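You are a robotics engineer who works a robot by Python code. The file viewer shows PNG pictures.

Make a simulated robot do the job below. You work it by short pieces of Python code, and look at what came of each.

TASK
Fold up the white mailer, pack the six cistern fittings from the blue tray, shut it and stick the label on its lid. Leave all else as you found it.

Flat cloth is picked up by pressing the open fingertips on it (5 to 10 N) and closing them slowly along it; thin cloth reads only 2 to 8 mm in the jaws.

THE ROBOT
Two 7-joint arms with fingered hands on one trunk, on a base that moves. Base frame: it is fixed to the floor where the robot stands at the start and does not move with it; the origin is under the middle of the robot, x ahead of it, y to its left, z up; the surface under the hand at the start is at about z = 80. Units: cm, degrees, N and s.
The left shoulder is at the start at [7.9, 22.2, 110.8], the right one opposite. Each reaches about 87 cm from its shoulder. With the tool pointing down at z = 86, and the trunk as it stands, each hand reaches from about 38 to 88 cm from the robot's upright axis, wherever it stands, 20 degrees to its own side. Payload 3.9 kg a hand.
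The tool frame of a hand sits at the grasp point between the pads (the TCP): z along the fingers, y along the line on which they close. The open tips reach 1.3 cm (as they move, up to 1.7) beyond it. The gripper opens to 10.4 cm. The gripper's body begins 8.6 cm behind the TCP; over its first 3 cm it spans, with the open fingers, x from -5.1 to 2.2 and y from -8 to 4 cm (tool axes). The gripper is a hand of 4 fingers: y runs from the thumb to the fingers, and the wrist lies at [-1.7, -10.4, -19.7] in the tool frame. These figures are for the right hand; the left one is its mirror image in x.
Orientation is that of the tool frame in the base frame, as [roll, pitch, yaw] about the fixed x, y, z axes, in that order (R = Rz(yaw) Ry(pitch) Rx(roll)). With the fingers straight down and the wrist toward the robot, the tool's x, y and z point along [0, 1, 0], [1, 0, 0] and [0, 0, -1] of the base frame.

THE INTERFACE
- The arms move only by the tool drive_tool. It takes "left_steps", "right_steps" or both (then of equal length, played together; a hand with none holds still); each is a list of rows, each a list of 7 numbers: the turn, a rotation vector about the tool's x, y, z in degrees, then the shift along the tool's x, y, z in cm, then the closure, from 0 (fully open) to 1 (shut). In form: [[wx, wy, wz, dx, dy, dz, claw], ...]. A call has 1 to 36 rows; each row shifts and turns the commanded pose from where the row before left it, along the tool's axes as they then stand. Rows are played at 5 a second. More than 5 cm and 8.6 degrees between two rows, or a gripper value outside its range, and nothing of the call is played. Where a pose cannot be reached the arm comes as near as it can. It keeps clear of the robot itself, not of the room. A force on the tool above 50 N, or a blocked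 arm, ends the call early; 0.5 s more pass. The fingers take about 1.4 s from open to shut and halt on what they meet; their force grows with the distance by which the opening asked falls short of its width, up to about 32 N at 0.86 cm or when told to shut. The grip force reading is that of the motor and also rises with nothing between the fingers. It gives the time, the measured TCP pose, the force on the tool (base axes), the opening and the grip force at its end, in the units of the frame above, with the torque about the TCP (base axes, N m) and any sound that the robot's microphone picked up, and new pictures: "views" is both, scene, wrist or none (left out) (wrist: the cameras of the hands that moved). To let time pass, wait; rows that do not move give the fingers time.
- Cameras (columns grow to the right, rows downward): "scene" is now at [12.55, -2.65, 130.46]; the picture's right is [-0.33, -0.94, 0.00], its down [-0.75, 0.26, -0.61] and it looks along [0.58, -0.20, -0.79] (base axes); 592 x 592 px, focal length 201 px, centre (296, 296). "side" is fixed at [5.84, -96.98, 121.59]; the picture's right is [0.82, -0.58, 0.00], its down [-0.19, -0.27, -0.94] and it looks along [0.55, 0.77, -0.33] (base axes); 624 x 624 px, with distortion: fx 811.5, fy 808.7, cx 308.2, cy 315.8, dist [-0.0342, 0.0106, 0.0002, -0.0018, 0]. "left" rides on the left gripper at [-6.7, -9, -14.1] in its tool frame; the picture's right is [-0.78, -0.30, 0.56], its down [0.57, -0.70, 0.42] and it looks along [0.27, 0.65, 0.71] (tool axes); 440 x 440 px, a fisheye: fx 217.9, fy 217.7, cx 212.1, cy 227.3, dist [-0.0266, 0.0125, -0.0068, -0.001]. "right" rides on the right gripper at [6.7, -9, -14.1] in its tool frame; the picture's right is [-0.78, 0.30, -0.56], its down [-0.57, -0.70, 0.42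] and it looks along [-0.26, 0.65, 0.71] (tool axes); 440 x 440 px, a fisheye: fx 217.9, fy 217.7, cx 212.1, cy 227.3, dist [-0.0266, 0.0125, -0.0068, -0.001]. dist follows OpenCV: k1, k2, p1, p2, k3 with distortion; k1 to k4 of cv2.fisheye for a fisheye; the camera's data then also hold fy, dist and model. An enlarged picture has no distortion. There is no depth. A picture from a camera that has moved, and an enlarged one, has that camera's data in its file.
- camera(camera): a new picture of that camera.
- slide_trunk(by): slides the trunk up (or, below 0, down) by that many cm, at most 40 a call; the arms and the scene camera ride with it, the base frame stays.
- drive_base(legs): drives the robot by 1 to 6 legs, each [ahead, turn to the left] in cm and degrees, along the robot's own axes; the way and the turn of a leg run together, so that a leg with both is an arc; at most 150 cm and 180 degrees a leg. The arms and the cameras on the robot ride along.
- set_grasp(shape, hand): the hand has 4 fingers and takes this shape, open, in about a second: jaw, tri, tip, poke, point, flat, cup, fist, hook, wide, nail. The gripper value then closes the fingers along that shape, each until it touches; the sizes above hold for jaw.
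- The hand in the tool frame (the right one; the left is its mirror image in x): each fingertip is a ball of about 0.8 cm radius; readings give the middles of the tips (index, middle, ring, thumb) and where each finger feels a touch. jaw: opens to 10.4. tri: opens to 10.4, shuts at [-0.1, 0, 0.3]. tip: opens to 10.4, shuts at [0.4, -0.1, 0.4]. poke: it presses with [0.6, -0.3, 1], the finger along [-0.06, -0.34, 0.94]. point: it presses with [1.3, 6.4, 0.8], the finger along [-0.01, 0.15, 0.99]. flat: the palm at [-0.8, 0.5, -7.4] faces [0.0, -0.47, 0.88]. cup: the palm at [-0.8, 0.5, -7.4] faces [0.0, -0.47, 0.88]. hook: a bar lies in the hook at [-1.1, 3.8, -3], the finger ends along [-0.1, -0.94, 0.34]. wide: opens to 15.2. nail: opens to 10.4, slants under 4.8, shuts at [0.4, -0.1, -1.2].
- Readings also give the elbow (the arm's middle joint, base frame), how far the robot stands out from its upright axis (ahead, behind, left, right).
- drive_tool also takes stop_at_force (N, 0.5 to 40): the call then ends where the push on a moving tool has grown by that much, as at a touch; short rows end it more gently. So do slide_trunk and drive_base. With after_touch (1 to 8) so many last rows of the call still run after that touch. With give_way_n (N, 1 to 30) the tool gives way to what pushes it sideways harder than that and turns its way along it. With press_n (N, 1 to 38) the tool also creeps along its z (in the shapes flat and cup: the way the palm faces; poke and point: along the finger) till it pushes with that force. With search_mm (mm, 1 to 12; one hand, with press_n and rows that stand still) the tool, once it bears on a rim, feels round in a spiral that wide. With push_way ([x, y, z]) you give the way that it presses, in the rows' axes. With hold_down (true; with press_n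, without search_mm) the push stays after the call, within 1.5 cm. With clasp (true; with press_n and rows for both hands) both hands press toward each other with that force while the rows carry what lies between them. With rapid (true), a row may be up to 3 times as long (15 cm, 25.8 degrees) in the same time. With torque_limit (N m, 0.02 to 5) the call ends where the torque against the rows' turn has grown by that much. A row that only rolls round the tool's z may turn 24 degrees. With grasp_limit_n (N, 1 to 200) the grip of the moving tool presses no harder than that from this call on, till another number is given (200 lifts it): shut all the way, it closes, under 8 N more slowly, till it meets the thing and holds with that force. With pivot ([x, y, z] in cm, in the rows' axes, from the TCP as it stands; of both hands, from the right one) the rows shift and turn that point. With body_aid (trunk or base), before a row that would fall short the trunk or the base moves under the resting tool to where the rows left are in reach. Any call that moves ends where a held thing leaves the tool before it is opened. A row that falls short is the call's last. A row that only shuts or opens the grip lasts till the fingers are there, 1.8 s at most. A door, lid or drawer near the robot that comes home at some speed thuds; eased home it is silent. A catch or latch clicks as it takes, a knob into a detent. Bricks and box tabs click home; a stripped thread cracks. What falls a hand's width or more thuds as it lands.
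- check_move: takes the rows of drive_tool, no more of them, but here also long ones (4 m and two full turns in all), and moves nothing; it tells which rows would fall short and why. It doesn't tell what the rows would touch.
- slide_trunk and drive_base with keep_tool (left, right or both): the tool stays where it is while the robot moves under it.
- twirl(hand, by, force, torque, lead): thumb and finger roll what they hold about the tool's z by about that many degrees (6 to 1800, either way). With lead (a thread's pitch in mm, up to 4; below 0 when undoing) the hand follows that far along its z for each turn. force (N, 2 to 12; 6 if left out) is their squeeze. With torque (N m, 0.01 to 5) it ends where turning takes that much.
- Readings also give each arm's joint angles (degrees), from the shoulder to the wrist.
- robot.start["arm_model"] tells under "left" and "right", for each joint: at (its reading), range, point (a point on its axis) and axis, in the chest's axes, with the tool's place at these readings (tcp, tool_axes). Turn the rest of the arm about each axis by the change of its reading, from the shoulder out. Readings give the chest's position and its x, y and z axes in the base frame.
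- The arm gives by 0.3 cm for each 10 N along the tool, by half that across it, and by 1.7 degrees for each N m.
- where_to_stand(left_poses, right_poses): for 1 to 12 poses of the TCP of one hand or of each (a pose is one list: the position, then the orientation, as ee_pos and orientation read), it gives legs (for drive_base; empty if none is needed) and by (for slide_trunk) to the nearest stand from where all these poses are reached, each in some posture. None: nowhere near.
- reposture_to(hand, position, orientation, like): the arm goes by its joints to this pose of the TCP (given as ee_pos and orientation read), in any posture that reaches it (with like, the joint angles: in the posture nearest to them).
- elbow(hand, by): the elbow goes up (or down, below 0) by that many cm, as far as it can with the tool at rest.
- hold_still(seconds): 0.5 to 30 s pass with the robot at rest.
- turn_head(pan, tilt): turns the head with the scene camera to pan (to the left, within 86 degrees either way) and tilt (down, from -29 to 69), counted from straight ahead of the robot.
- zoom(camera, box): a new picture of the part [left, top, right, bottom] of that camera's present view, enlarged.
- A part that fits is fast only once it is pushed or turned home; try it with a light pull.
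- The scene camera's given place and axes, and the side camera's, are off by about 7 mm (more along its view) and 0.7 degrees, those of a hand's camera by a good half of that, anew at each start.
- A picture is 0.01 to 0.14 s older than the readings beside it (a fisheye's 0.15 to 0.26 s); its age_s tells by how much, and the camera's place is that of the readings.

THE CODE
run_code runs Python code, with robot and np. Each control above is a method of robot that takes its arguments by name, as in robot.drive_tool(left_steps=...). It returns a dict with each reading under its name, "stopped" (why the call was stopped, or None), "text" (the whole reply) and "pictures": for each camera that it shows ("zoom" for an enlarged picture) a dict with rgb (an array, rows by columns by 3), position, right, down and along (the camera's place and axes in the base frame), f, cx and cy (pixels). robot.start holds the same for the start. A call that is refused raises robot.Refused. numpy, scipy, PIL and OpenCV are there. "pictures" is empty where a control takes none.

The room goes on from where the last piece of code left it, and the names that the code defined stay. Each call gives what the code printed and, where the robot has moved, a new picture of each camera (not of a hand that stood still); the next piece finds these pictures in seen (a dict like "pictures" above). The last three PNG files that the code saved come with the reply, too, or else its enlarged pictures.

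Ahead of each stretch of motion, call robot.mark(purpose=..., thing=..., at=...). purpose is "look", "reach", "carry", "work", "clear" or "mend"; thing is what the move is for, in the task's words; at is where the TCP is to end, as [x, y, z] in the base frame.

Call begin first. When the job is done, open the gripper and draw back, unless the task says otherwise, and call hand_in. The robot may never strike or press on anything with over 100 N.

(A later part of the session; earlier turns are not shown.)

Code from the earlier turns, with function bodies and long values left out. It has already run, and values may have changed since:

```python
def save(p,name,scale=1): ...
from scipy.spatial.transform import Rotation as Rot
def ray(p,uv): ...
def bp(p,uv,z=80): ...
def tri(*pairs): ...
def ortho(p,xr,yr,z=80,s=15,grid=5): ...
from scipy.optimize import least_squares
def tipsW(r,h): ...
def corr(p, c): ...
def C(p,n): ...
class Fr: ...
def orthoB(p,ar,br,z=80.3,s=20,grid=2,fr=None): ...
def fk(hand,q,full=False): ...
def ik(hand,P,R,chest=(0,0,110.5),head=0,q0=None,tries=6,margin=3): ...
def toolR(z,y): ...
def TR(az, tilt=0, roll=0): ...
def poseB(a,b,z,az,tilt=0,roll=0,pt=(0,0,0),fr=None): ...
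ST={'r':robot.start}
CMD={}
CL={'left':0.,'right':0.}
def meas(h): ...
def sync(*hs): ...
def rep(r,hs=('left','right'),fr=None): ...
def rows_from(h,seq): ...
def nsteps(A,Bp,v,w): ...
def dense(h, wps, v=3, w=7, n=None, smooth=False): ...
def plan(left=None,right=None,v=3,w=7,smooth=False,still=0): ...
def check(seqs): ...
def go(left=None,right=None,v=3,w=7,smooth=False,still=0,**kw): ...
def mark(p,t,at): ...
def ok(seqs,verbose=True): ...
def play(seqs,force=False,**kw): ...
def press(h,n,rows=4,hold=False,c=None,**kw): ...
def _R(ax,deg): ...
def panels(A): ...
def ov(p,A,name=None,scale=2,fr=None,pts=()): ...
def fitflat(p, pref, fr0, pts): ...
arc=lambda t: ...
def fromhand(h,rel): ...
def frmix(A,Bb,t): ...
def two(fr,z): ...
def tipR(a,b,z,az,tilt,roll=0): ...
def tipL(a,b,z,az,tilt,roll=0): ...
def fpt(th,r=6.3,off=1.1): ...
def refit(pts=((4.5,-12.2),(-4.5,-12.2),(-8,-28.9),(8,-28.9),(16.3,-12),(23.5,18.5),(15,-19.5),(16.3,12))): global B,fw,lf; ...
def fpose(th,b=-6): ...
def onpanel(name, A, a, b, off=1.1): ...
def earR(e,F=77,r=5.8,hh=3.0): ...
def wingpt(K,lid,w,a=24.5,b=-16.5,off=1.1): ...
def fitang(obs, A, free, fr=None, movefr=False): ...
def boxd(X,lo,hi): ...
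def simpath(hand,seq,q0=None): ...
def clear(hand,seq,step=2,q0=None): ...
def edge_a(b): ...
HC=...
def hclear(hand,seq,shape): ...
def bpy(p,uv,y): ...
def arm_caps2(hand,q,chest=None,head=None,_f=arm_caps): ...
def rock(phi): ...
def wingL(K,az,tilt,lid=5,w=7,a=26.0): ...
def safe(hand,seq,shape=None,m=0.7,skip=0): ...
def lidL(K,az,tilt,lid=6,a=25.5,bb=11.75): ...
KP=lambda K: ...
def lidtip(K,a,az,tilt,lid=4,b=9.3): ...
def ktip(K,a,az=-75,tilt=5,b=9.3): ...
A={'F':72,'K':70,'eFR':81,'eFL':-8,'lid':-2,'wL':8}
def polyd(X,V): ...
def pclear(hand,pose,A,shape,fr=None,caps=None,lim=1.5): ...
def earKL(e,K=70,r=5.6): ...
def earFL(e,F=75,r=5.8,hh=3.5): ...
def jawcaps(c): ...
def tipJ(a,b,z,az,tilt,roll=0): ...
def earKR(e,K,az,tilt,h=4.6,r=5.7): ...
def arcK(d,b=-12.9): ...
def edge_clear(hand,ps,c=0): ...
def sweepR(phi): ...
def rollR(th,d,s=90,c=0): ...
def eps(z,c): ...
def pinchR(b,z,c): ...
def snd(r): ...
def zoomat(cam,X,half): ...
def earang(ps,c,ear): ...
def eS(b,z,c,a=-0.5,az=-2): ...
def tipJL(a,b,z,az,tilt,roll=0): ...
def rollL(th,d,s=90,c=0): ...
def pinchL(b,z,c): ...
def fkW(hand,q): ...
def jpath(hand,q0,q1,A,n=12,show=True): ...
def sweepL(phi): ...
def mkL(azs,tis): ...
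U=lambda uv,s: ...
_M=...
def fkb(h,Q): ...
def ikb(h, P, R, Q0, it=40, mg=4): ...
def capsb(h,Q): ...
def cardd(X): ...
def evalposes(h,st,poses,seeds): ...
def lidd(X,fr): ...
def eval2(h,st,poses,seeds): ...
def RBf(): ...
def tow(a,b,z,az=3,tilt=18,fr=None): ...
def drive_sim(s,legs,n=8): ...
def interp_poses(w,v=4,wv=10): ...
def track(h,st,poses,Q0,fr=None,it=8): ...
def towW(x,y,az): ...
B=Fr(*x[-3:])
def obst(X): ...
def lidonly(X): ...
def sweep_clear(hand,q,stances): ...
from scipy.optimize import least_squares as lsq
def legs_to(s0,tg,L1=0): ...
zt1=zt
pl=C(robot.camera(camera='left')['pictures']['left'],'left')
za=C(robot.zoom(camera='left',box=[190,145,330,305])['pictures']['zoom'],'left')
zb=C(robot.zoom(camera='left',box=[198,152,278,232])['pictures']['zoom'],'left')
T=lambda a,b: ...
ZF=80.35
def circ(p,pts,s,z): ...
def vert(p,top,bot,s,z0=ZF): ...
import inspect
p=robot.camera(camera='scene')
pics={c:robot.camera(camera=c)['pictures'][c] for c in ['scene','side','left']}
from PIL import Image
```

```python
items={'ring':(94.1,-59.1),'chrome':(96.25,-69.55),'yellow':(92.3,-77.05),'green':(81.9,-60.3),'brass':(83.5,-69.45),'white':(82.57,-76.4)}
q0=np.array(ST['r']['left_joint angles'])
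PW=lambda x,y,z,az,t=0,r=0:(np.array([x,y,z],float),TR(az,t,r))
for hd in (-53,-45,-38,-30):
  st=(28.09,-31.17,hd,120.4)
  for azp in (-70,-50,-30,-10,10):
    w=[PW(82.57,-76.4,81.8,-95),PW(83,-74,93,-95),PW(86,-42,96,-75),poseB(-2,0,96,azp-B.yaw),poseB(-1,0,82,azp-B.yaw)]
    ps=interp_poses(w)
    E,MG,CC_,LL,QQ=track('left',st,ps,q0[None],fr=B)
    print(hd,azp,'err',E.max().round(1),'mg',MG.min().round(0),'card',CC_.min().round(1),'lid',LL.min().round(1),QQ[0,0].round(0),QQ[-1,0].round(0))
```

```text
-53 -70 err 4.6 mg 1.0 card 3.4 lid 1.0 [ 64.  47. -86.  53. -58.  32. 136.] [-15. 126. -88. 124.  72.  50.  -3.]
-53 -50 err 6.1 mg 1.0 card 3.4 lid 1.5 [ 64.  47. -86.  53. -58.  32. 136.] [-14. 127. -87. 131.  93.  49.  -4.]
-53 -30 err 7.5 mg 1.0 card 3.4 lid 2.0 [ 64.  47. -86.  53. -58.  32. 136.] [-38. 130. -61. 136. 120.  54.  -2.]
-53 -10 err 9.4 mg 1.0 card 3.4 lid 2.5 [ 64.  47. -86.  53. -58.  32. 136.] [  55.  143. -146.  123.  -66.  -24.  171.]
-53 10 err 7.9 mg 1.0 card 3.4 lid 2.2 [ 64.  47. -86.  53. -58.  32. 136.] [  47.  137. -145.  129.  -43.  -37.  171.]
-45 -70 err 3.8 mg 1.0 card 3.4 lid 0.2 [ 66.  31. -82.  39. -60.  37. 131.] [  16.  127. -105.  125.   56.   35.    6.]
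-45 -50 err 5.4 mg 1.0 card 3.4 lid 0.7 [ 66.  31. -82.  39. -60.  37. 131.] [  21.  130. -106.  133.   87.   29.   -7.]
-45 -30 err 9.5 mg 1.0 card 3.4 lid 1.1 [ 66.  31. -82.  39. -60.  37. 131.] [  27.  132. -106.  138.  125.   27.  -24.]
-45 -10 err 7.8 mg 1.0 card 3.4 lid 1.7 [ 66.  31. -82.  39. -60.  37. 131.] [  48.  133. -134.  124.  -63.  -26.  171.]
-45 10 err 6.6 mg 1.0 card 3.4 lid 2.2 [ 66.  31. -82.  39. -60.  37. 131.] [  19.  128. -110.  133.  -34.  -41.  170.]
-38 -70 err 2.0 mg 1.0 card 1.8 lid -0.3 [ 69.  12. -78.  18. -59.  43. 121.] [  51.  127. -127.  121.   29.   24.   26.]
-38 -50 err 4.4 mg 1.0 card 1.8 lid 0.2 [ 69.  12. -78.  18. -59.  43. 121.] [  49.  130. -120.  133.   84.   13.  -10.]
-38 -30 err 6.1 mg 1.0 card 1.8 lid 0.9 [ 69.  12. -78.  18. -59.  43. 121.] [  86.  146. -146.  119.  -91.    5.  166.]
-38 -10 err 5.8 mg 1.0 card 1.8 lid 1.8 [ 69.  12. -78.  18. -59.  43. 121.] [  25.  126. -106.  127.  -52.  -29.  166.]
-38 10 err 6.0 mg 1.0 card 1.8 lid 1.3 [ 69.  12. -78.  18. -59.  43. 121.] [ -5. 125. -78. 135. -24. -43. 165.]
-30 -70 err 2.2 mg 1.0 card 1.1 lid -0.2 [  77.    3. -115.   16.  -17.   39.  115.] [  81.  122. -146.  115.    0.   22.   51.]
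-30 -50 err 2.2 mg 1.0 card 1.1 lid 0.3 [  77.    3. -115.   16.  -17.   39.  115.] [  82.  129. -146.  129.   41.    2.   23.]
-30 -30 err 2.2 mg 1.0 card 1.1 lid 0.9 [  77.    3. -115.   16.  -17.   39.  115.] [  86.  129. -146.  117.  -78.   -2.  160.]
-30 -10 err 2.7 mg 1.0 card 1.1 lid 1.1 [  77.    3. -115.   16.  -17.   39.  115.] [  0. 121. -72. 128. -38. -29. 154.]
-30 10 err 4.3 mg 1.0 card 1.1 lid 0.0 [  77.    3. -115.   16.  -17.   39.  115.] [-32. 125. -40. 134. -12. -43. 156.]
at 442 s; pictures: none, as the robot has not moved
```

```python
from scipy.optimize import differential_evolution, minimize
# footprints in tool frame (x,y), left hand; half = fingertip-centre distance at release
FP={'yellow':dict(rect=(1.1,0,5.0,2.25),half=3.45),
    'ring':dict(circ=(0,-3.62,4.45),half=2.1),
    'green':dict(rect=(0,0,2.0,3.5),half=4.7),
    'chrome':dict(circ=(0,0,2.5),half=3.6),
    'white':dict(circ=(0,0,2.23),half=2.1),
    'brass':dict(circ=(0,0,1.7),half=2.75)}
def outl(k,n=20):
    f=FP[k]
    if 'circ' in f:
        x,y,r=f['circ'];t=np.linspace(0,2*np.pi,n,endpoint=False);return np.stack([x+r*np.cos(t),y+r*np.sin(t)],1)
    x,y,hx,hy=f['rect'];c=np.array([(-1,-1),(1,-1),(1,1),(-1,1),(-1,-1)])*[hx,hy]+[x,y]
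    return np.vstack([np.linspace(c[i],c[i+1],6)[:-1] for i in range(4)])
def sdf(k,P):
    f=FP[k]
    if 'circ' in f: return np.linalg.norm(P-f['circ'][:2],axis=1)-f['circ'][2]
    q=np.abs(P-f['rect'][:2])-f['rect'][2:];return np.linalg.norm(np.maximum(q,0),axis=1)+np.minimum(q.max(1),0)
def M2(az): s,c=np.sin(np.radians(az)),np.cos(np.radians(az));return np.array([[-s,c],[c,s]])  # rows: tool x, tool y in box frame
OUT={k:outl(k) for k in FP}
HP={}
for k,f in FP.items():
    c=(5.95-f['half'])/5.15;X=[];Rr=[]
    for a,b,r in jawcaps(c):
        for t in (0,.5,1): X.append((a+(b-a)*t)*[-1,1,1]);Rr.append(r)
    X+= [np.array([1.7,-10.4,-19.7]),np.array([-6.7,-9,-14.1])];Rr+=[4.8,2.4]
    HP[k]=(np.array(X),np.array(Rr))
def margins(x,order):
    x=x.reshape(-1,3);m=[]
    for i,k in enumerate(order):
        M=M2(x[i,2]);O=OUT[k]@M+x[i,:2]
        m+= [O[:,0].min()+8.25-1.3,8.25-O[:,0].max()-0.2,12-np.abs(O[:,1]).max()-1.4]
        X,Rr=HP[k];H=X[:,:2]@M+x[i,:2];z=81.7-X[:,2];low=z-Rr<88.6
        m+=[(H[low,0]-Rr[low]).min()+8.25-.4,(12-np.abs(H[low,1])-Rr[low]).min()-.4,(8.2+np.maximum(z-80.4,0)*0.06-H[:,0]-Rr).min()-.4]
        h=FP[k]['half'];T=np.array([(-1,h),(1.1,h),(3.3,h),(0,-h)])@M+x[i,:2]
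        for j in range(i):
            Mj=M2(x[j,2]);m+=[sdf(order[j],(O-x[j,:2])@Mj.T).min(),sdf(k,(OUT[order[j]]@Mj+x[j,:2]-x[i,:2])@M.T).min(),sdf(order[j],(T-x[j,:2])@Mj.T).min()-0.9]
    return np.array(m)
import time
def solve(order,n=40,seed=0,T=12):
    rs=np.random.RandomState(seed);res=[];t0=time.time()
    for k in range(n):
        x0=np.stack([rs.uniform(-4,3,6),rs.uniform(-6,6,6),rs.uniform(-100,-60,6)],1).ravel()
        lo=np.tile([-7,-9,-115],6);hi=np.tile([7,9,-45],6)
        s=least_squares(lambda x:np.minimum(margins(x,order)-0.6,0),x0,bounds=(lo,hi),x_scale=np.tile([1,1,10],6),max_nfev=25)
        res.append((margins(s.x,order).min(),s.x))
        if time.time()-t0>T:break
    res.sort(key=lambda r:-r[0]);return res
for order in (['yellow','ring','green','chrome','white','brass'],['ring','yellow','green','chrome','brass','white']):
    res=solve(order,T=25);print(order,len(res),[round(r[0],2) for r in res[:5]]);print(res[0][1].reshape(-1,3).round(1))
```

```text
['yellow', 'ring', 'green', 'chrome', 'white', 'brass'] 37 [np.float64(-1.25), np.float64(-1.55), np.float64(-1.55), np.float64(-1.55), np.float64(-1.55)]
[[  1.5  -5.9 -87.1]
 [  0.    4.9 -45.6]
 [ -5.   -5.  -87.1]
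 [ -0.8  -0.1 -87. ]
 [ -0.8  -0.  -93.9]
 [  3.3   0.9 -76.9]]
['ring', 'yellow', 'green', 'chrome', 'brass', 'white'] 38 [np.float64(-1.55), np.float64(-1.57), np.float64(-1.65), np.float64(-1.86), np.float64(-1.86)]
[[   3.9    1.3  -82.7]
 [   1.9   -2.9  -74.5]
 [   1.3   -4.7  -69.8]
 [  -4.1    0.6 -113.2]
 [  -3.7   -5.8  -92.9]
 [  -4.5    7.2  -57. ]]
at 442 s; pictures: none, as the robot has not moved
```

```python
def solve(order,n=60,seed=0,T=12,tg=0.6,azr=(-115,-45)):
    rs=np.random.RandomState(seed);res=[];t0=time.time();N=len(order)
    for k in range(n):
        x0=np.stack([rs.uniform(-4,3,N),rs.uniform(-6,6,N),rs.uniform(-100,-60,N)],1).ravel()
        lo=np.tile([-7,-9,azr[0]],N);hi=np.tile([7,9,azr[1]],N)
        s=least_squares(lambda x:np.minimum(margins(x,order)-tg,0),x0,bounds=(lo,hi),x_scale=np.tile([1,1,10],N),max_nfev=40)
        res.append((margins(s.x,order).min(),s.x))
        if time.time()-t0>T:break
    res.sort(key=lambda r:-r[0]);return res
for order in (['yellow','green','chrome','brass','white'],['yellow','green','white','brass','chrome'],['ring','yellow','green','chrome','brass'],['ring','yellow','chrome','brass']):
    res=solve(order,T=14,tg=0.4);print(order,len(res),[round(float(r[0]),2) for r in res[:5]]);print(res[0][1].reshape(-1,3).round(1))
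```

```text
['yellow', 'green', 'chrome', 'brass', 'white'] 21 [-0.19, -0.48, -0.6, -1.39, -1.58]
[[  2.    1.8 -86.8]
 [ -5.   -4.7 -88. ]
 [ -0.6  -3.2 -55.5]
 [  3.2  -5.6 -86.9]
 [ -2.4   6.6 -76.1]]
['yellow', 'green', 'white', 'brass', 'chrome'] 24 [-0.08, -0.23, -0.54, -1.04, -1.1]
[[  1.4  -1.2 -65. ]
 [ -2.1   6.1 -56.1]
 [  2.9  -6.1 -86.9]
 [ -5.    3.1 -76.1]
 [ -4.2  -5.1 -91.1]]
['ring', 'yellow', 'green', 'chrome', 'brass'] 22 [-0.68, -0.82, -1.12, -1.69, -1.77]
[[  -1.5    3.4 -111.6]
 [   2.6   -1.   -89. ]
 [  -4.4   -0.6  -83.1]
 [   0.8   -5.9  -47.7]
 [  -5.6   -6.2  -76.6]]
['ring', 'yellow', 'chrome', 'brass'] 47 [0.36, 0.22, -0.24, -0.51, -0.59]
[[  2.3   2.1 -89.1]
 [  1.2  -3.5 -67.3]
 [ -4.1   2.1 -66.7]
 [ -4.6  -5.5 -90.1]]
at 442 s; pictures: none, as the robot has not moved
```

```python
def setHP(k,roll=0,tilt=0):
    f=FP[k];c=(5.95-f['half'])/5.15;X=[];Rr=[]
    for a,b,r in jawcaps(c):
        for t in (0,.5,1): X.append((a+(b-a)*t)*[-1,1,1]);Rr.append(r)
    X+= [np.array([1.7,-10.4,-19.7]),np.array([-6.7,-9,-14.1])];Rr+=[4.8,2.4]
    Rl=TR(0,0,0).T@TR(0,tilt,roll)
    HP[k]=(np.array(X)@Rl.T,np.array(Rr))
print(TR(-90,0,18).round(2))
setHP('chrome',roll=18)
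for order in (['yellow','chrome','green','white','brass'],['yellow','green','chrome','white','brass'],['yellow','green','white','brass'],['yellow','green','white','chrome']):
    res=solve(order,T=22 if len(order)==5 else 7,tg=0.5,seed=1);print(order,len(res),[round(float(r[0]),2) for r in res[:5]]);print(res[0][1].reshape(-1,3).round(1))
```

```text
[[ 0.95  0.    0.31]
 [ 0.   -1.    0.  ]
 [ 0.31  0.   -0.95]]
['yellow', 'chrome', 'green', 'white', 'brass'] 38 [0.27, -0.38, -0.71, -1.23, -1.55]
[[  1.7   5.5 -90. ]
 [ -2.7  -4.6 -70.3]
 [ -4.6   4.2 -90. ]
 [  0.5   0.1 -69.3]
 [  2.7  -5.5 -86.9]]
['yellow', 'green', 'chrome', 'white', 'brass'] 34 [0.11, -0.26, -0.87, -1.11, -1.19]
[[   1.6   -1.2  -92.4]
 [  -4.7   -4.3  -90. ]
 [   3.3    5.6  -90.9]
 [  -1.9    5.3 -103.6]
 [   0.7   -6.3  -45.1]]
['yellow', 'green', 'white', 'brass'] 22 [0.33, -0.53, -0.58, -1.55, -1.55]
[[  1.2  -2.4 -63.3]
 [ -2.    5.6 -54.3]
 [ -4.4  -5.7 -90. ]
 [ -4.6   2.2 -70.3]]
['yellow', 'green', 'white', 'chrome'] 25 [0.09, -0.3, -0.99, -1.1, -1.55]
[[  1.5  -3.7 -78.5]
 [  2.1   4.9 -78.9]
 [ -4.6  -5.8 -90. ]
 [ -2.5   2.7 -77.1]]
at 442 s; pictures: none, as the robot has not moved
```

```python
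def margins(x,order):
    x=x.reshape(-1,3);m=[]
    for i,k in enumerate(order):
        M=M2(x[i,2]);O=OUT[k]@M+x[i,:2]
        m+= [O[:,0].min()+8.25-2.1,8.25-O[:,0].max()-0.1,12-np.abs(O[:,1]).max()-1.4]
        X,Rr=HP[k];H=X[:,:2]@M+x[i,:2];z=81.7-X[:,2];low=z-Rr<88.6
        m+=[(H[low,0]-Rr[low]).min()+8.25-.2,(12-np.abs(H[low,1])-Rr[low]).min()-.2,(8.25+np.maximum(z-80.4,0)*0.06-H[:,0]-Rr).min()-.3]
        h=FP[k]['half'];T=np.array([(-1,h),(1.1,h),(3.3,h),(0,-h)])@M+x[i,:2]
        for j in range(i):
            Mj=M2(x[j,2]);m+=[sdf(order[j],(O-x[j,:2])@Mj.T).min(),sdf(k,(OUT[order[j]]@Mj+x[j,:2]-x[i,:2])@M.T).min(),sdf(order[j],(T-x[j,:2])@Mj.T).min()-0.8]
    return np.array(m)
setHP('chrome',roll=20);setHP('white',tilt=15)
def refine(order,x0,tg=0.6):
    N=len(order);lo=np.tile([-7,-9,-115],N);hi=np.tile([7,9,-50],N)
    s=least_squares(lambda x:np.minimum(margins(x,order)-tg,0),np.array(x0,float).ravel(),bounds=(lo,hi),x_scale=np.tile([1,1,10],N),max_nfev=80)
    print(order,margins(s.x,order).min().round(2),s.x.reshape(-1,3).round(1).tolist())
refine(['yellow','green','chrome','white','brass'],[(1.2,5.4,-90),(-3.7,-1.6,-90),(5,-5.5,-90),(0,-7.5,-90),(1.5,0,-90)])
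refine(['yellow','chrome','green','white','brass'],[(1.2,5.4,-90),(5,-5.5,-90),(-3.7,-1.6,-90),(0,-7.5,-90),(1.5,0,-90)])
refine(['yellow','chrome','green','brass','white'],[(1.2,5.4,-90),(5,-1.5,-90),(-3.7,-1.6,-90),(0,-4,-90),(1.5,-8,-90)])
refine(['chrome','yellow','green','white','brass'],[(5,5.5,-90),(1.2,-0.4,-90),(-3,5,-60),(-3,-7.5,-90),(2.5,-6,-90)])
refine(['chrome','green','white','brass','yellow'],[(5,5.5,-90),(-2,4.5,-90),(-3,-7.5,-90),(2.5,-6,-90),(1.2,-1.4,-90)])
refine(['yellow','green','chrome','white','brass'],[(1.2,-0.4,-90),(-3,5,-60),(5,5.5,-90),(-3,-7.5,-90),(2.5,-6,-90)])
for order in (['yellow','chrome','green','white','brass'],['green','yellow','chrome','white','brass']):
    res=solve(order,T=20,tg=0.5,seed=2);print(order,len(res),[round(float(r[0]),2) for r in res[:5]]);print(res[0][1].reshape(-1,3).round(1).tolist())
```

```text
['yellow', 'green', 'chrome', 'white', 'brass'] 0.21 [[1.4, 5.8, -94.3], [-3.9, -0.2, -90.0], [4.0, -5.2, -96.9], [-1.0, -6.9, -89.4], [0.4, 0.1, -68.7]]
['yellow', 'chrome', 'green', 'white', 'brass'] 0.21 [[1.4, 5.8, -94.3], [4.0, -5.2, -96.9], [-3.9, -0.2, -90.0], [-1.0, -6.9, -89.4], [0.4, 0.1, -68.7]]
['yellow', 'chrome', 'green', 'brass', 'white'] 0.22 [[1.1, 5.5, -83.2], [4.3, -1.1, -102.4], [-3.9, -1.2, -90.0], [0.2, -3.4, -74.5], [3.0, -6.9, -86.3]]
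['chrome', 'yellow', 'green', 'white', 'brass'] -0.21 [[3.6, 5.4, -94.1], [1.1, -1.0, -71.9], [-2.8, 5.6, -71.9], [-3.2, -6.9, -88.8], [2.9, -6.2, -86.9]]
['chrome', 'green', 'white', 'brass', 'yellow'] 0.06 [[3.3, 5.5, -88.3], [-3.2, 5.1, -78.9], [-3.0, -6.7, -88.9], [2.5, -5.9, -88.1], [1.2, -0.3, -77.4]]
['yellow', 'green', 'chrome', 'white', 'brass'] -0.4 [[1.2, -1.3, -77.8], [-2.5, 5.8, -60.6], [2.9, 6.1, -79.0], [-3.4, -6.9, -87.7], [2.9, -6.4, -86.9]]
['yellow', 'chrome', 'green', 'white', 'brass'] 30 [0.05, -0.53, -0.71, -0.81, -1.55]
[[1.6, 1.4, -94.0], [-0.5, 7.8, -45.0], [0.8, -5.4, -51.2], [-3.6, -7.1, -89.4], [-4.3, 1.8, -104.3]]
['green', 'yellow', 'chrome', 'white', 'brass'] 32 [0.06, -0.91, -1.09, -1.56, -1.58]
[[-0.8, 4.2, -80.1], [1.5, -3.6, -64.0], [4.1, 5.5, -96.3], [-3.9, -7.1, -87.7], [-4.2, 0.7, -67.4]]
at 442 s; pictures: none, as the robot has not moved
```

```python
PICK={'yellow':(91.2,-77.05,81.9,-90,0,0),'green':(81.9,-60.3,81.9,-76,0,0),'chrome':(96.25,-69.55,82.2,-100,0,20),'white':(82.57,-76.4,82.1,-100,15,0),'brass':(83.5,-69.45,81.8,-95,0,0),'ring':(94.1,-62.7,81.7,-90,0,0)}
PLACE={'yellow':(1.3,5.6,81.9,-92,0,0),'green':(-3.9,-0.4,81.9,-90,0,0),'chrome':(4,-5.2,82.2,-95,0,20),'white':(-1,-6.9,82.1,-90,15,0),'brass':(0.4,0.1,81.8,-70,0,0),'ring':(0,-1.4,83.6,-90,0,0)}
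def card2(X):
    return cardd(X)
for k,p in PICK.items():
    for hd in (-53,-58,-63,-68):
        st=(28.09,-31.17,hd,120.4);RBx=Fr(*st[:3])
        w=[poseB(44,36,97,-40,0,0,fr=RBx),PW(p[0],p[1]+2,90,*p[3:]),PW(*p)]
        ps=interp_poses(w)
        E,MG,CC_,LL,QQ=track('left',st,ps,q0[None],fr=B)
        print(k,hd,'err',E.max().round(1),'mg',MG.min().round(0),'card',CC_.min().round(1),'lid',LL.min().round(1),QQ[0,0].round(0),QQ[-1,0].round(0))
```

```text
yellow -53 err 0.0 mg 23.0 card 5.2 lid 5.4 [ 65. 118. -95. 116. -41.  32. 118.] [ 65.  36. -88.  25. -40.  40. 119.]
yellow -58 err 0.0 mg 28.0 card 5.7 lid 8.4 [ 65. 118. -95. 116. -41.  32. 118.] [ 63.  48. -90.  38. -39.  35. 122.]
yellow -63 err 0.0 mg 28.0 card 4.5 lid 11.2 [ 65. 118. -95. 116. -41.  32. 118.] [ 60.  58. -91.  47. -37.  32. 123.]
yellow -68 err 0.0 mg 28.0 card 2.9 lid 13.8 [ 65. 118. -95. 116. -41.  32. 118.] [ 57.  68. -92.  54. -32.  28. 121.]
green -53 err 0.7 mg 1.0 card -0.7 lid 5.4 [ 65. 118. -95. 116. -41.  32. 118.] [  94.   70. -139.   94.  -58.   -2.  170.]
green -58 err 4.9 mg 1.0 card -0.5 lid 8.4 [ 65. 118. -95. 116. -41.  32. 118.] [  95.   77. -143.   98.  -60.   -4.  171.]
green -63 err 1.2 mg 1.0 card 0.1 lid 11.0 [ 65. 118. -95. 116. -41.  32. 118.] [  96.   84. -146.  100.  -62.   -5.  170.]
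green -68 err 0.9 mg 1.0 card -0.5 lid 11.9 [ 65. 118. -95. 116. -41.  32. 118.] [  95.   94. -146.  102.  -66.   -4.  171.]
chrome -53 err 0.0 mg 28.0 card 8.0 lid 5.4 [ 65. 118. -95. 116. -41.  32. 118.] [ 60.  57. -87.  53. -50.  23. 109.]
chrome -58 err 0.0 mg 28.0 card 6.6 lid 8.4 [ 65. 118. -95. 116. -41.  32. 118.] [ 58.  66. -88.  60. -47.  20. 108.]
chrome -63 err 0.0 mg 28.0 card 4.9 lid 11.0 [ 65. 118. -95. 116. -41.  32. 118.] [ 54.  74. -89.  66. -41.  16. 104.]
chrome -68 err 0.0 mg 28.0 card 2.9 lid 12.2 [ 65. 118. -95. 116. -41.  32. 118.] [ 50.  82. -90.  71. -31.  13.  97.]
white -53 err 0.0 mg 28.0 card 3.8 lid 5.4 [ 65. 118. -95. 116. -41.  32. 118.] [ 55.  51. -82.  61. -27.  22.  99.]
white -58 err 0.0 mg 28.0 card 3.5 lid 8.4 [ 65. 118. -95. 116. -41.  32. 118.] [ 51.  60. -82.  68. -21.  19.  95.]
white -63 err 0.0 mg 28.0 card 3.0 lid 10.4 [ 65. 118. -95. 116. -41.  32. 118.] [ 47.  68. -81.  75. -12.  16.  88.]
white -68 err 0.0 mg 28.0 card 2.3 lid 11.6 [ 65. 118. -95. 116. -41.  32. 118.] [ 42.  76. -80.  82.   2.  13.  76.]
brass -53 err 0.0 mg 28.0 card 3.7 lid 5.4 [ 65. 118. -95. 116. -41.  32. 118.] [ 63.  61. -91.  69. -53.  26. 134.]
brass -58 err 0.0 mg 28.0 card 3.5 lid 8.4 [ 65. 118. -95. 116. -41.  32. 118.] [ 61.  69. -92.  75. -50.  23. 133.]
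brass -63 err 0.0 mg 28.0 card 3.1 lid 11.2 [ 65. 118. -95. 116. -41.  32. 118.] [ 58.  77. -93.  80. -46.  20. 130.]
brass -68 err 0.0 mg 28.0 card 2.4 lid 12.9 [ 65. 118. -95. 116. -41.  32. 118.] [ 54.  85. -94.  85. -38.  17. 123.]
ring -53 err 0.0 mg 28.0 card 8.9 lid 5.4 [ 65. 118. -95. 116. -41.  32. 118.] [ 58.  66. -91.  60. -34.  31. 113.]
ring -58 err 0.0 mg 28.0 card 7.3 lid 7.7 [ 65. 118. -95. 116. -41.  32. 118.] [ 56.  74. -93.  67. -28.  28. 110.]
ring -63 err 0.0 mg 28.0 card 5.3 lid 9.0 [ 65. 118. -95. 116. -41.  32. 118.] [ 53.  82. -95.  72. -19.  25. 103.]
ring -68 err 0.0 mg 28.0 card 2.9 lid 11.0 [ 65. 118. -95. 116. -41.  32. 118.] [ 51.  90. -99.  78.  -7.  22.  93.]
at 442 s; pictures: none, as the robot has not moved
```

```python
for k,p in PLACE.items():
    for hd in (-20,-12,-4,4):
        st=(28.09,-31.17,hd,120.4);RBx=Fr(*st[:3])
        w=[poseB(44,36,97,-40,0,0,fr=RBx),poseB(p[0],p[1],93,*p[3:]),poseB(*p)]
        ps=interp_poses(w)
        E,MG,CC_,LL,QQ=track('left',st,ps,q0[None],fr=B)
        print(k,hd,'err',E.max().round(1),'mg',MG.min().round(0),'card',CC_.min().round(1),'lid',LL.min().round(1),'start B',B.l(w[0][0]).round(0),QQ[0,0].round(0),QQ[-1,0].round(0))
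```

```text
yellow -20 err 0.0 mg 23.0 card 32.5 lid -0.4 start B [ 2. -5. 97.] [ 65. 118. -95. 116. -41.  32. 118.] [  63.  109. -123.  104.   -2.   32.   53.]
yellow -12 err 0.0 mg 28.0 card 38.9 lid -0.2 start B [ 1.  3. 97.] [ 65. 118. -95. 116. -41.  32. 118.] [  57.   99. -108.   99.  -14.   33.   66.]
yellow -4 err 0.0 mg 28.0 card 40.9 lid -0.1 start B [-1. 10. 97.] [ 65. 118. -95. 116. -41.  32. 118.] [ 56.  88. -98.  92. -27.  37.  78.]
yellow 4 err 0.0 mg 28.0 card 40.9 lid 0.0 start B [-3. 18. 97.] [ 65. 118. -95. 116. -41.  32. 118.] [ 58.  76. -94.  85. -36.  42.  85.]
green -20 err 0.0 mg 21.0 card 32.5 lid 0.2 start B [ 2. -5. 97.] [ 65. 118. -95. 116. -41.  32. 118.] [  65.  109. -124.  118.   -4.   18.   57.]
green -12 err 0.0 mg 26.0 card 33.3 lid 2.1 start B [ 1.  3. 97.] [ 65. 118. -95. 116. -41.  32. 118.] [  55.   99. -105.  111.  -23.   21.   78.]
green -4 err 0.0 mg 28.0 card 33.3 lid 2.1 start B [-1. 10. 97.] [ 65. 118. -95. 116. -41.  32. 118.] [ 55.  88. -97. 104. -39.  26.  93.]
green 4 err 0.0 mg 28.0 card 33.3 lid 2.1 start B [-3. 18. 97.] [ 65. 118. -95. 116. -41.  32. 118.] [ 59.  76. -93.  97. -47.  32. 101.]
chrome -20 err 0.1 mg 23.0 card 31.6 lid 0.2 start B [ 2. -5. 97.] [ 65. 118. -95. 116. -41.  32. 118.] [ 22. 102. -71. 120.  29.   0.  14.]
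chrome -12 err 0.0 mg 28.0 card 31.6 lid 1.6 start B [ 1.  3. 97.] [ 65. 118. -95. 116. -41.  32. 118.] [ 47.  91. -90. 105. -30.  10.  72.]
chrome -4 err 0.0 mg 28.0 card 31.6 lid 0.7 start B [-1. 10. 97.] [ 65. 118. -95. 116. -41.  32. 118.] [ 54.  79. -90.  97. -49.  16.  89.]
chrome 4 err 0.0 mg 28.0 card 31.6 lid 0.4 start B [-3. 18. 97.] [ 65. 118. -95. 116. -41.  32. 118.] [ 59.  67. -89.  90. -56.  21.  95.]
white -20 err 0.0 mg 23.0 card 31.0 lid 0.2 start B [ 2. -5. 97.] [ 65. 118. -95. 116. -41.  32. 118.] [  65.  100. -123.  115.   35.   25.   24.]
white -12 err 0.0 mg 27.0 card 31.0 lid 0.7 start B [ 1.  3. 97.] [ 65. 118. -95. 116. -41.  32. 118.] [  52.   91. -101.  108.   13.   23.   45.]
white -4 err 0.0 mg 28.0 card 31.0 lid 0.7 start B [-1. 10. 97.] [ 65. 118. -95. 116. -41.  32. 118.] [ 50.  79. -92.  99.  -9.  26.  65.]
white 4 err 0.0 mg 28.0 card 31.0 lid 0.6 start B [-3. 18. 97.] [ 65. 118. -95. 116. -41.  32. 118.] [ 53.  67. -89.  90. -22.  30.  77.]
brass -20 err 0.2 mg 16.0 card 32.5 lid 0.2 start B [ 2. -5. 97.] [ 65. 118. -95. 116. -41.  32. 118.] [  74.  110. -131.  123.   39.    3.   31.]
brass -12 err 0.0 mg 28.0 card 36.4 lid 2.0 start B [ 1.  3. 97.] [ 65. 118. -95. 116. -41.  32. 118.] [ 49.  99. -98. 110. -22.  10.  92.]
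brass -4 err 0.0 mg 28.0 card 36.4 lid 2.0 start B [-1. 10. 97.] [ 65. 118. -95. 116. -41.  32. 118.] [ 53.  87. -94. 101. -46.  17. 116.]
brass 4 err 0.0 mg 28.0 card 36.4 lid 2.0 start B [-3. 18. 97.] [ 65. 118. -95. 116. -41.  32. 118.] [ 59.  75. -92.  94. -55.  23. 124.]
ring -20 err 0.0 mg 28.0 card 32.5 lid 0.2 start B [ 2. -5. 97.] [ 65. 118. -95. 116. -41.  32. 118.] [  61.  107. -114.  111.  -12.   24.   69.]
ring -12 err 0.0 mg 28.0 card 34.2 lid 1.1 start B [ 1.  3. 97.] [ 65. 118. -95. 116. -41.  32. 118.] [  56.   96. -101.  104.  -27.   27.   85.]
ring -4 err 0.0 mg 28.0 card 34.2 lid 0.4 start B [-1. 10. 97.] [ 65. 118. -95. 116. -41.  32. 118.] [ 58.  84. -95.  97. -39.  32.  96.]
ring 4 err 0.0 mg 28.0 card 34.2 lid -0.1 start B [-3. 18. 97.] [ 65. 118. -95. 116. -41.  32. 118.] [ 62.  72. -92.  90. -45.  37. 101.]
at 442 s; pictures: none, as the robot has not moved
```

```python
def stance():
    r=ST['r'];x=r['robot x, y, heading'];c=r['chest position'];return (c[0],c[1],x[2],c[2])
def chk(h,seq,st=None,q=None,verbose=True,half=None):
    st=st or stance();q=np.array(ST['r'][h+'_joint angles'] if q is None else q,float)
    Rc=Rot.from_euler('z',st[2],degrees=True).as_matrix();ch=np.array([st[0],st[1],st[3]]);rg=_M[h]['rg'];Q=q[None].copy()
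    Pn={k:v for k,v in panels(A)[0].items() if not k.startswith('slot') and k!='base' and k[0]!='e'};sx=np.array([1 if h=='right' else -1,1,1]);best={};E=0;MG=999
    def up(k,v,tag):
        if v<best.get(k,(99,))[0]: best[k]=(round(float(v),1),tag)
    for i,p in enumerate(seq):
        Q,e=ikb(h,((p[0]-ch)@Rc)[None],(Rc.T@p[1])[None],Q,it=30 if i==0 else 12,mg=1);E=max(E,e[0]);MG=min(MG,np.minimum(Q-rg[:,0],rg[:,1]-Q).min())
        X,rad=capsb(h,Q);X=X[0]@Rc.T+ch;X=X[:-3];rad=rad[:-3]
        Hc=jawcaps(p[2] if len(p)>2 else 0);Y=np.vstack([p[0]+(np.linspace(a,b,3)*sx)@p[1].T for a,b,_ in Hc]);ry=np.repeat([c[2] for c in Hc],3)
        for nm,Z,rr in(('arm',X,rad),('hand',Y,ry)):
            d=cardd(Z)-rr;up('card',d.min(),(nm,i,int(d.argmin())))
            for k,v in obst(Z).items():
                if k not in('lid','card') and not(k=='table' and nm=='hand'): up(k,(v-rr).min(),(nm,i))
            L=B.l(Z)
            if np.abs(L[:,:2]).max(1).min()<35:
                for k,V in Pn.items():
                    d=polyd(L,V)-rr-0.15;up(k,d.min(),(nm,i,int(d.argmin())))
    if verbose: print(h,'err',round(E,1),'mg',round(MG),'q',Q[0].round(0),{k:v for k,v in best.items() if v[0]<(9 if k=='card' else 3)})
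    return Q[0],best,E,MG
s=plan(left=[PW(91.2,-60,96,-90)+(0.25,),PW(91.2,-76.5,88,-90)+(0.38,)],smooth=True)
chk('left',s['left']);ok(s)
s2=plan(left=[PW(91.2,-60,96,-90)+(0.25,),PW(91.2,-76.5,88,-90)+(0.38,),PW(91.2,-77,81.8,-90)+(0.38,)],smooth=True)
chk('left',s2['left']);ok(s2)
for az in (-92,-85,-78):
  for hd in (-12,-4):
    st=(28.09,-31.17,hd,120.4);RBx=Fr(*st[:3])
    ps=[p+(0.47,) for p in interp_poses([poseB(44,36,97,-40,0,0,fr=RBx),poseB(1.2,5.5,93,az),poseB(1.2,5.5,81.9,az)])]
    print(az,hd,end=' ');chk('left',ps,st)
```

```text
left err 0.0 mg 30 q [ 70.  48. -89.  41. -47.  40. 130.] {}
check: every row is in reach
left 
left err 0.0 mg 26 q [ 64.  38. -87.  28. -42.  40. 120.] {'card': (5.7, ('arm', 14, 5))}
check: every row is in reach
left 
-92 -12 left err 0.0 mg 28 q [  57.   99. -108.   99.  -14.   33.   66.] {'K': (2.9, ('hand', 6, 9)), 'lid': (2.4, ('hand', 0, 12)), 'sL': (1.3, ('hand', 6, 21)), 'inL': (0.7, ('hand', 6, 21)), 'wL': (1.2, ('arm', 6, 23))}
-92 -4 left err 0.0 mg 28 q [ 56.  88. -98.  93. -27.  37.  78.] {'K': (2.9, ('hand', 7, 9)), 'lid': (2.7, ('arm', 7, 23)), 'sL': (1.3, ('hand', 7, 21)), 'inL': (0.7, ('hand', 7, 21)), 'wL': (1.4, ('arm', 7, 23))}
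-85 -12 left err 0.0 mg 28 q [  57.  101. -109.  103.  -11.   27.   68.] {'K': (2.4, ('hand', 5, 12)), 'lid': (2.4, ('hand', 0, 12)), 'sL': (1.3, ('hand', 5, 21)), 'inL': (0.7, ('hand', 5, 21)), 'wL': (2.4, ('arm', 5, 23))}
-85 -4 left err 0.0 mg 28 q [ 55.  90. -98.  96. -26.  31.  82.] {'K': (2.4, ('hand', 6, 12)), 'lid': (2.5, ('hand', 6, 24)), 'sL': (1.3, ('hand', 6, 21)), 'inL': (0.7, ('hand', 6, 21)), 'wL': (2.6, ('arm', 6, 23))}
-78 -12 left err 0.0 mg 28 q [  57.  102. -110.  106.   -7.   21.   68.] {'K': (1.9, ('hand', 5, 12)), 'lid': (2.2, ('hand', 4, 12)), 'sL': (1.4, ('hand', 4, 21)), 'inL': (0.8, ('hand', 5, 21))}
-78 -4 left err 0.0 mg 28 q [ 54.  91. -98.  99. -26.  25.  87.] {'K': (1.9, ('hand', 5, 12)), 'lid': (2.2, ('hand', 4, 12)), 'sL': (1.4, ('hand', 4, 21)), 'inL': (0.8, ('hand', 5, 21))}
at 445 s; pictures: scene, side
```

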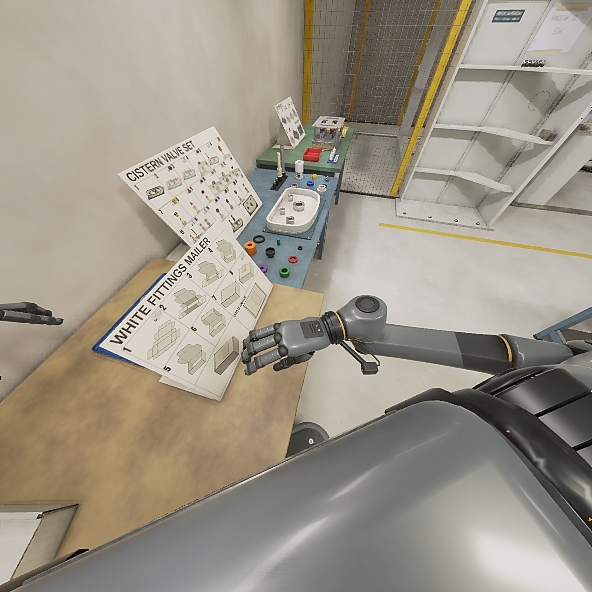

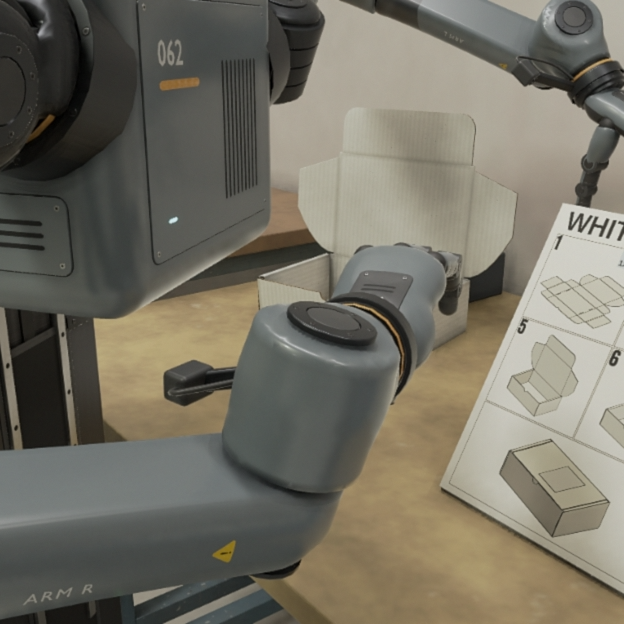

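```python
mark('reach','yellow carton (cistern fitting)',(91.2,-77,81.9))
s=plan(left=[PW(91.2,-60,96,-90)+(0.2,),PW(91.2,-76.5,87,-90)+(0.34,)],smooth=True)
r=play(s);snd(r);print(r['left_elbow'],r['left_fingertips'])
def realclear(h='left'):
    st=stance();Rc=Rot.from_euler('z',st[2],degrees=True).as_matrix();X,rad=capsb(h,np.array(ST['r'][h+'_joint angles'])[None]);X=X[0]@Rc.T+[st[0],st[1],st[3]]
    d=cardd(X)-rad;print('real card clearance',d.min().round(1),d.argmin())
realclear()
pY=C(robot.camera(camera='left')['pictures']['left'],'left')
ortho(pY,(76,103),(-86,-52),z=82.2,s=26).save('o.png')
z=zoomat('left',(92,-76,82),70);save(z,'z.png',1.5)
```

```text
t 448.8 stopped: None
  left B [ -7.96 -69.1   87.06] ori [179.8, 0.2, 0.1] F(B) [0.88 0.14 0.2 ] w 6.87 gf 0.1 q [ 69  47 -88  40 -46  40 129]
  * left joints allow a turn about the tool's z of [20.0, -20.0]
    left off by [-0.02  0.14  0.06] 0.3 deg
[76.81, -36.72, 116.16] [[-1.05, 4.14, 0.44], [1.11, 4.2, 0.36], [3.29, 4.24, -0.02], [-0.02, -4.21, 0.26]]
real card clearance 10.7 5
at 449 s; pictures: scene, left, side, o.png, z.png
```

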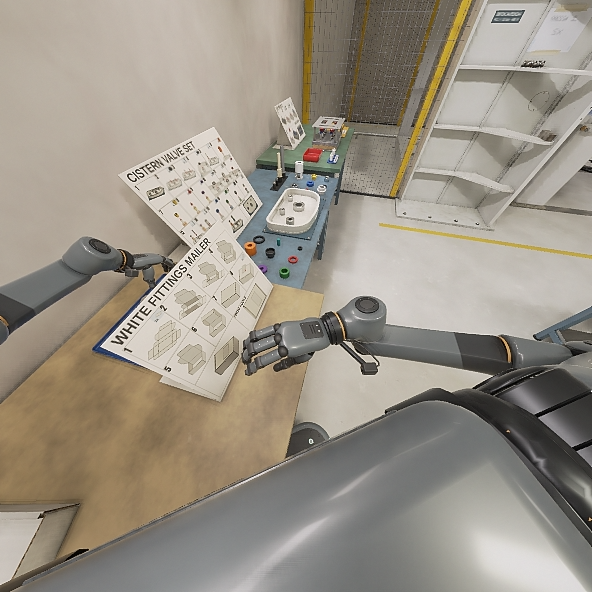

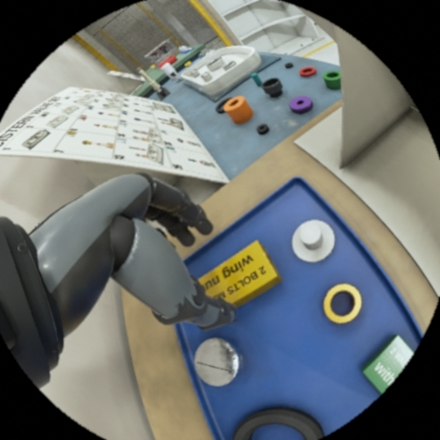

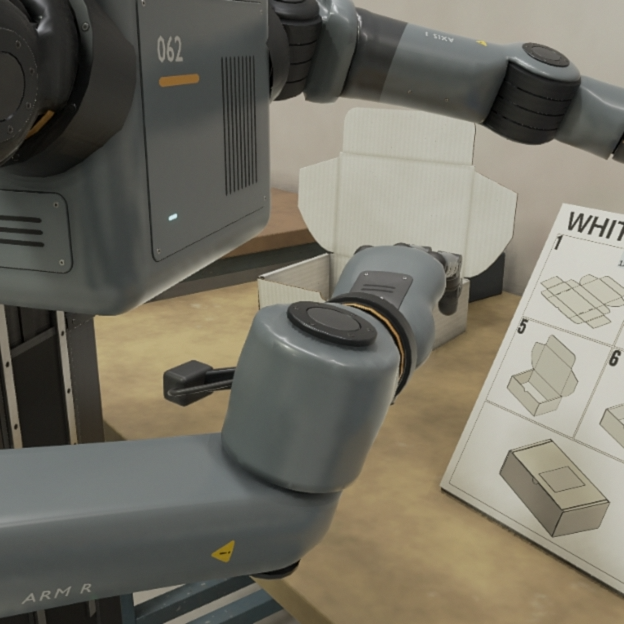

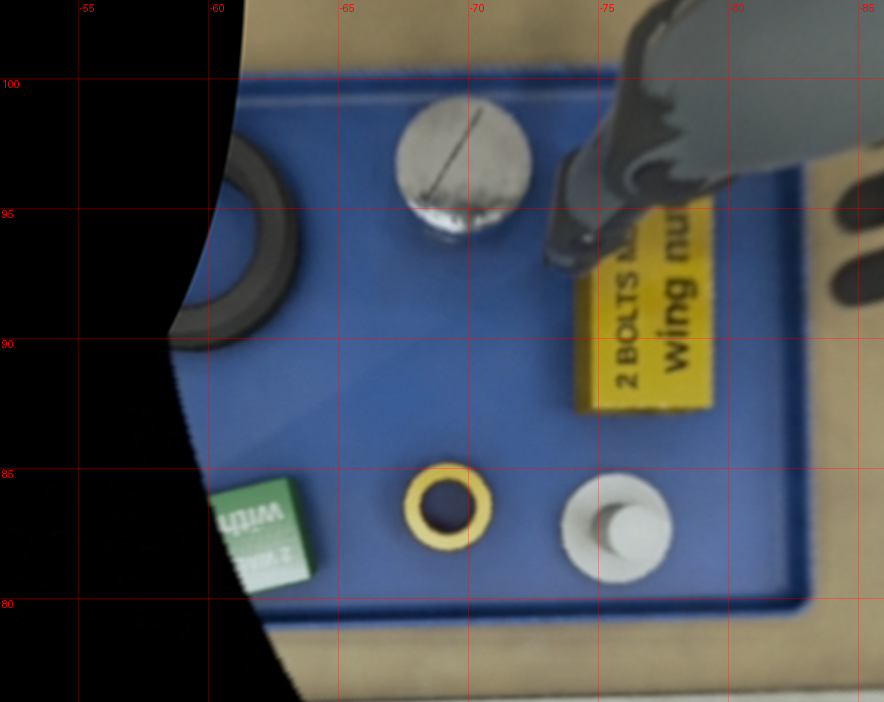

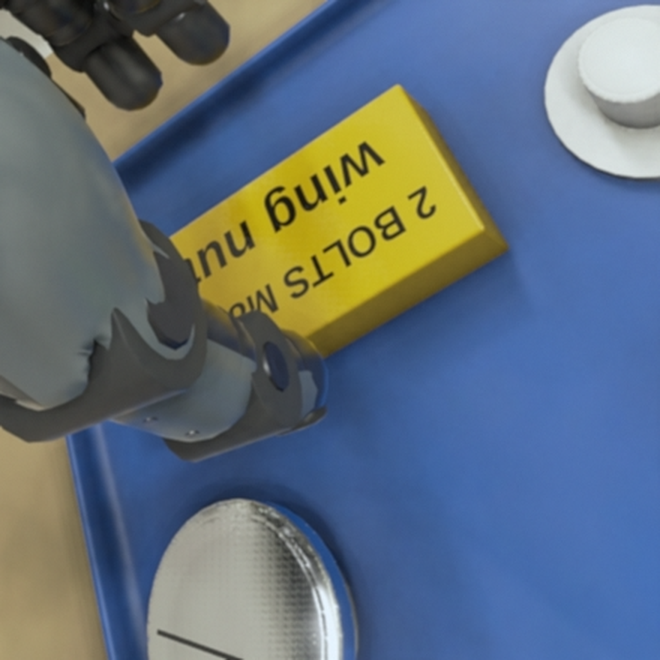

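```python
r=go(left=[PW(91.0,-77.05,83.2,-90.5)+(0.42,)],v=2.2)
r=go(left=[PW(91.0,-77.05,81.8,-90.5)+(0.42,)],v=0.7,stop_at_force=3)
def grip(h,c,lim,n=1):
    r=robot.drive_tool(**{h+'_steps':[[0,0,0,0,0,0,c]]*n},grasp_limit_n=lim);CL[h]=c;rep(r,(h,));snd(r);print('   tips',r[h+'_fingertips']);return r
r=grip('left',0.72,12,2)
print(r['text'][:900])
```

```text
t 449.8 stopped: None
  left B [ -8.35 -69.67  83.43] ori [179.8, 0.1, -0.5] F(B) [-0.24  0.91  0.7 ] w 6.03 gf 0.1 q [ 66  41 -87  32 -44  39 123]
  * left joints allow a turn about the tool's z of [10.0, -20.0]
    left off by [-0.05  0.04  0.23] 0.2 deg
t 450.9 stopped: None
  left B [ -8.37 -69.71  81.99] ori [179.8, 0.1, -0.5] F(B) [-0.82  0.05 -0.9 ] w 6.06 gf 0.0 q [ 64  39 -86  29 -42  39 120]
  * left joints allow a turn about the tool's z of [10.0, -20.0]
    left off by [-0.08 -0.01  0.19] 0.2 deg
t 452.4 stopped: None
  left B [ -8.36 -69.71  81.97] ori [179.8, 0.1, -0.5] F(B) [-0.49  1.1  -0.1 ] w 4.02 gf 12.1 q [ 64  39 -86  29 -42  39 120]
  * left_mean force [-0.01, -0.11, 0.09]
  * left_touch [[-0.88, 2.21, 0.43], [1.08, 2.11, 0.35], [3.18, 1.96, -0.01], [0.01, -2.39, 0.29]]
  * right_mean force [0.13, 0.06, -0.13]
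  * left joints allow a turn about the tool's z of [10.0, -20.0]
   tips [[-0.85, 2.68, 0.43], [1.06, 2.69, 0.34], [3.15, 2.52, -0.04], [0.01, -2.96, 0.31]]
time_s: 452.4
left_ee_pos: [90.94, -77.08, 81.97]
left_orientation: [179.8, 0.1, -0.5]
left_force: [-0.8, 0.9, -0.1]
left_mean force: [-0.01, -0.11, 0.09]
left_torque: [0.01, 0.0, 0.01]
left_grip_width: 4.02
left_finger_force: 12.1
left_shape: jaw
left_fingertips: [[-0.85, 2.68, 0.43], [1.06, 2.69, 0.34], [3.15, 2.52, -0.04], [0.01, -2.96, 0.31]]
left_touch: [[-0.88, 2.21, 0.43], [1.08, 2.11, 0.35], [3.18, 1.96, -0.01], [0.01, -2.39, 0.29]]
left_joint angles: [64.2, 38.6, -86.4, 28.8, -42.5, 39.3, 120.3]
left_elbow: [75.22, -39.03, 112.56]
right_ee_pos: [43.13, -55.01, 100.09]
right_orientation: [133.1, 0.0, 123.6]
right_force: [-1.1, -0.5, 0.7]
right_mean force: [0.13, 0.06, -0.13]
right_torque: [0.0, -0.03, -0.01]
right_grip_width: 5.66
right_finger_force: 0.1
right_shape: jaw
right_fingertips: [[0.97, 3.57, 0.34], [-1.04, 3.65, 0.43], [-3.34, 3.55, -0.08], [-0.02, -3.71, 0.25]]
right_
at 452 s; pictures: scene, left, side
```

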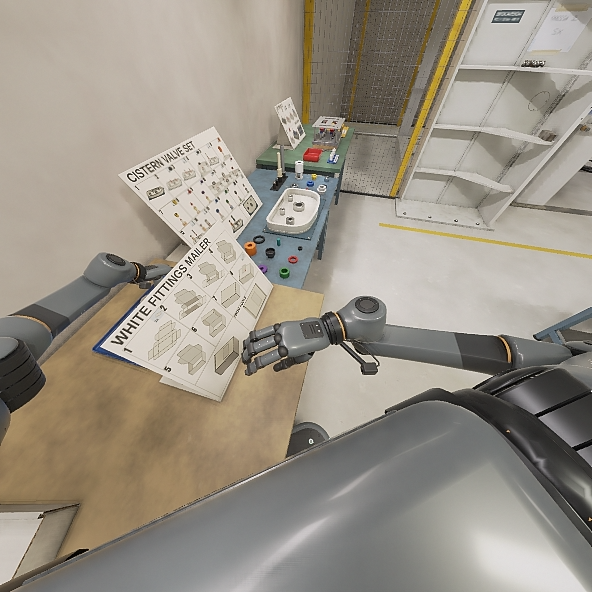

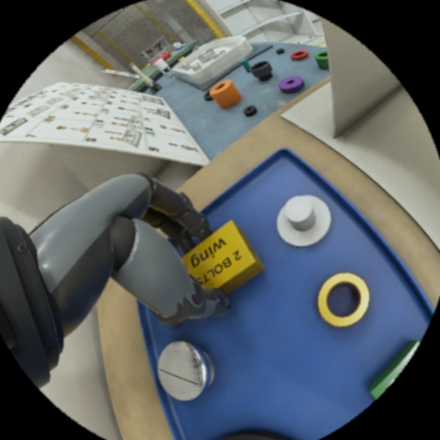

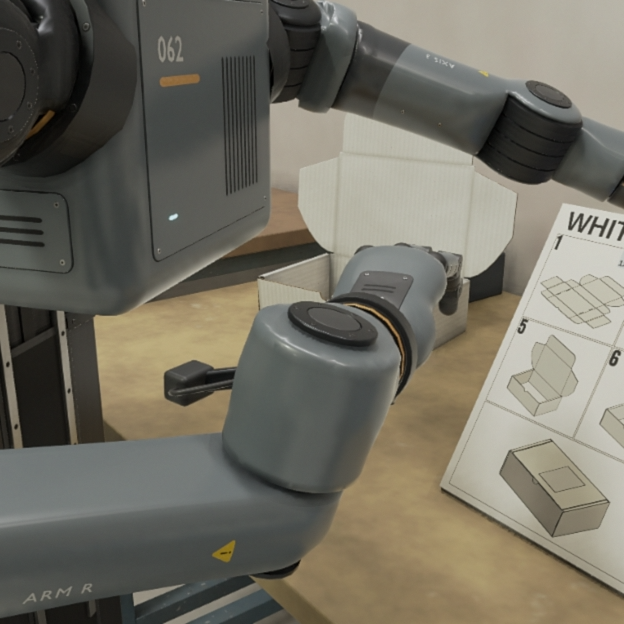

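```python
def rotpose(p,dh,c=None):
    c=np.array([*ST['r']['robot x, y, heading'][:2],0]) if c is None else c
    Rz=Rot.from_euler('z',dh,degrees=True).as_matrix();return (c+Rz@(p[0]-c),Rz@p[1])+tuple(p[2:])
def sweepchk(q,h0,h1,c,extra=None):
    st=stance();out={}
    for hd in np.linspace(h0,h1,12):
        Rc=Rot.from_euler('z',hd,degrees=True).as_matrix()
        for h,qq in(('left',q),('right',np.array(ST['r']['right_joint angles']))):
            p,R=fk(h,qq);pose=(Rc@p+[st[0],st[1],st[3]],Rc@R,c)
            _,b,_,_=chk(h,[pose],(st[0],st[1],hd,st[3]),qq,verbose=False)
            for k,v in b.items():
                if v[0]<out.get(h[0]+k,(99,))[0]: out[h[0]+k]=(v[0],v[1][0],round(hd))
    print('sweep',{k:v for k,v in out.items() if v[0]<(9 if 'card' in k else 4)})
hd0=stance()[2];HD=-9
carry=rotpose(poseB(-3,3,95,-80),hd0-HD);print(carry[0])
s=plan(left=[PW(91,-76.8,85,-90.5),PW(90,-70,91,-92),carry],smooth=True,v=3.5)
qe,*_=chk('left',s['left']);ok(s);sweepchk(qe,hd0,HD,0.6)
st=stance();chk('left',[p+(0.5,) for p in interp_poses([poseB(-3,3,95,-80),poseB(0.8,5.5,91,-86),poseB(0.8,5.5,81.9,-86)])],(st[0],st[1],HD,st[3]),qe);
```

```text
[ 78.75 -45.33  95.  ]
left err 0.0 mg 25 q [ 53. 116. -86. 119. -36.  33. 104.] {'card': (4.4, ('hand', 11, 27))}
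check: every row is in reach
left 
sweep {'lcard': (4.4, 'hand', -53), 'ltuck': (2.6, 'arm', -37)}
left err 0.0 mg 25 q [ 45.  97. -93. 100. -22.  30.  77.] {'K': (2.9, ('hand', 5, 12)), 'lid': (2.9, ('hand', 5, 24)), 'sL': (1.4, ('hand', 4, 21)), 'inL': (0.8, ('hand', 5, 21)), 'wL': (2.8, ('arm', 5, 23))}
at 452 s; pictures: scene, side
```

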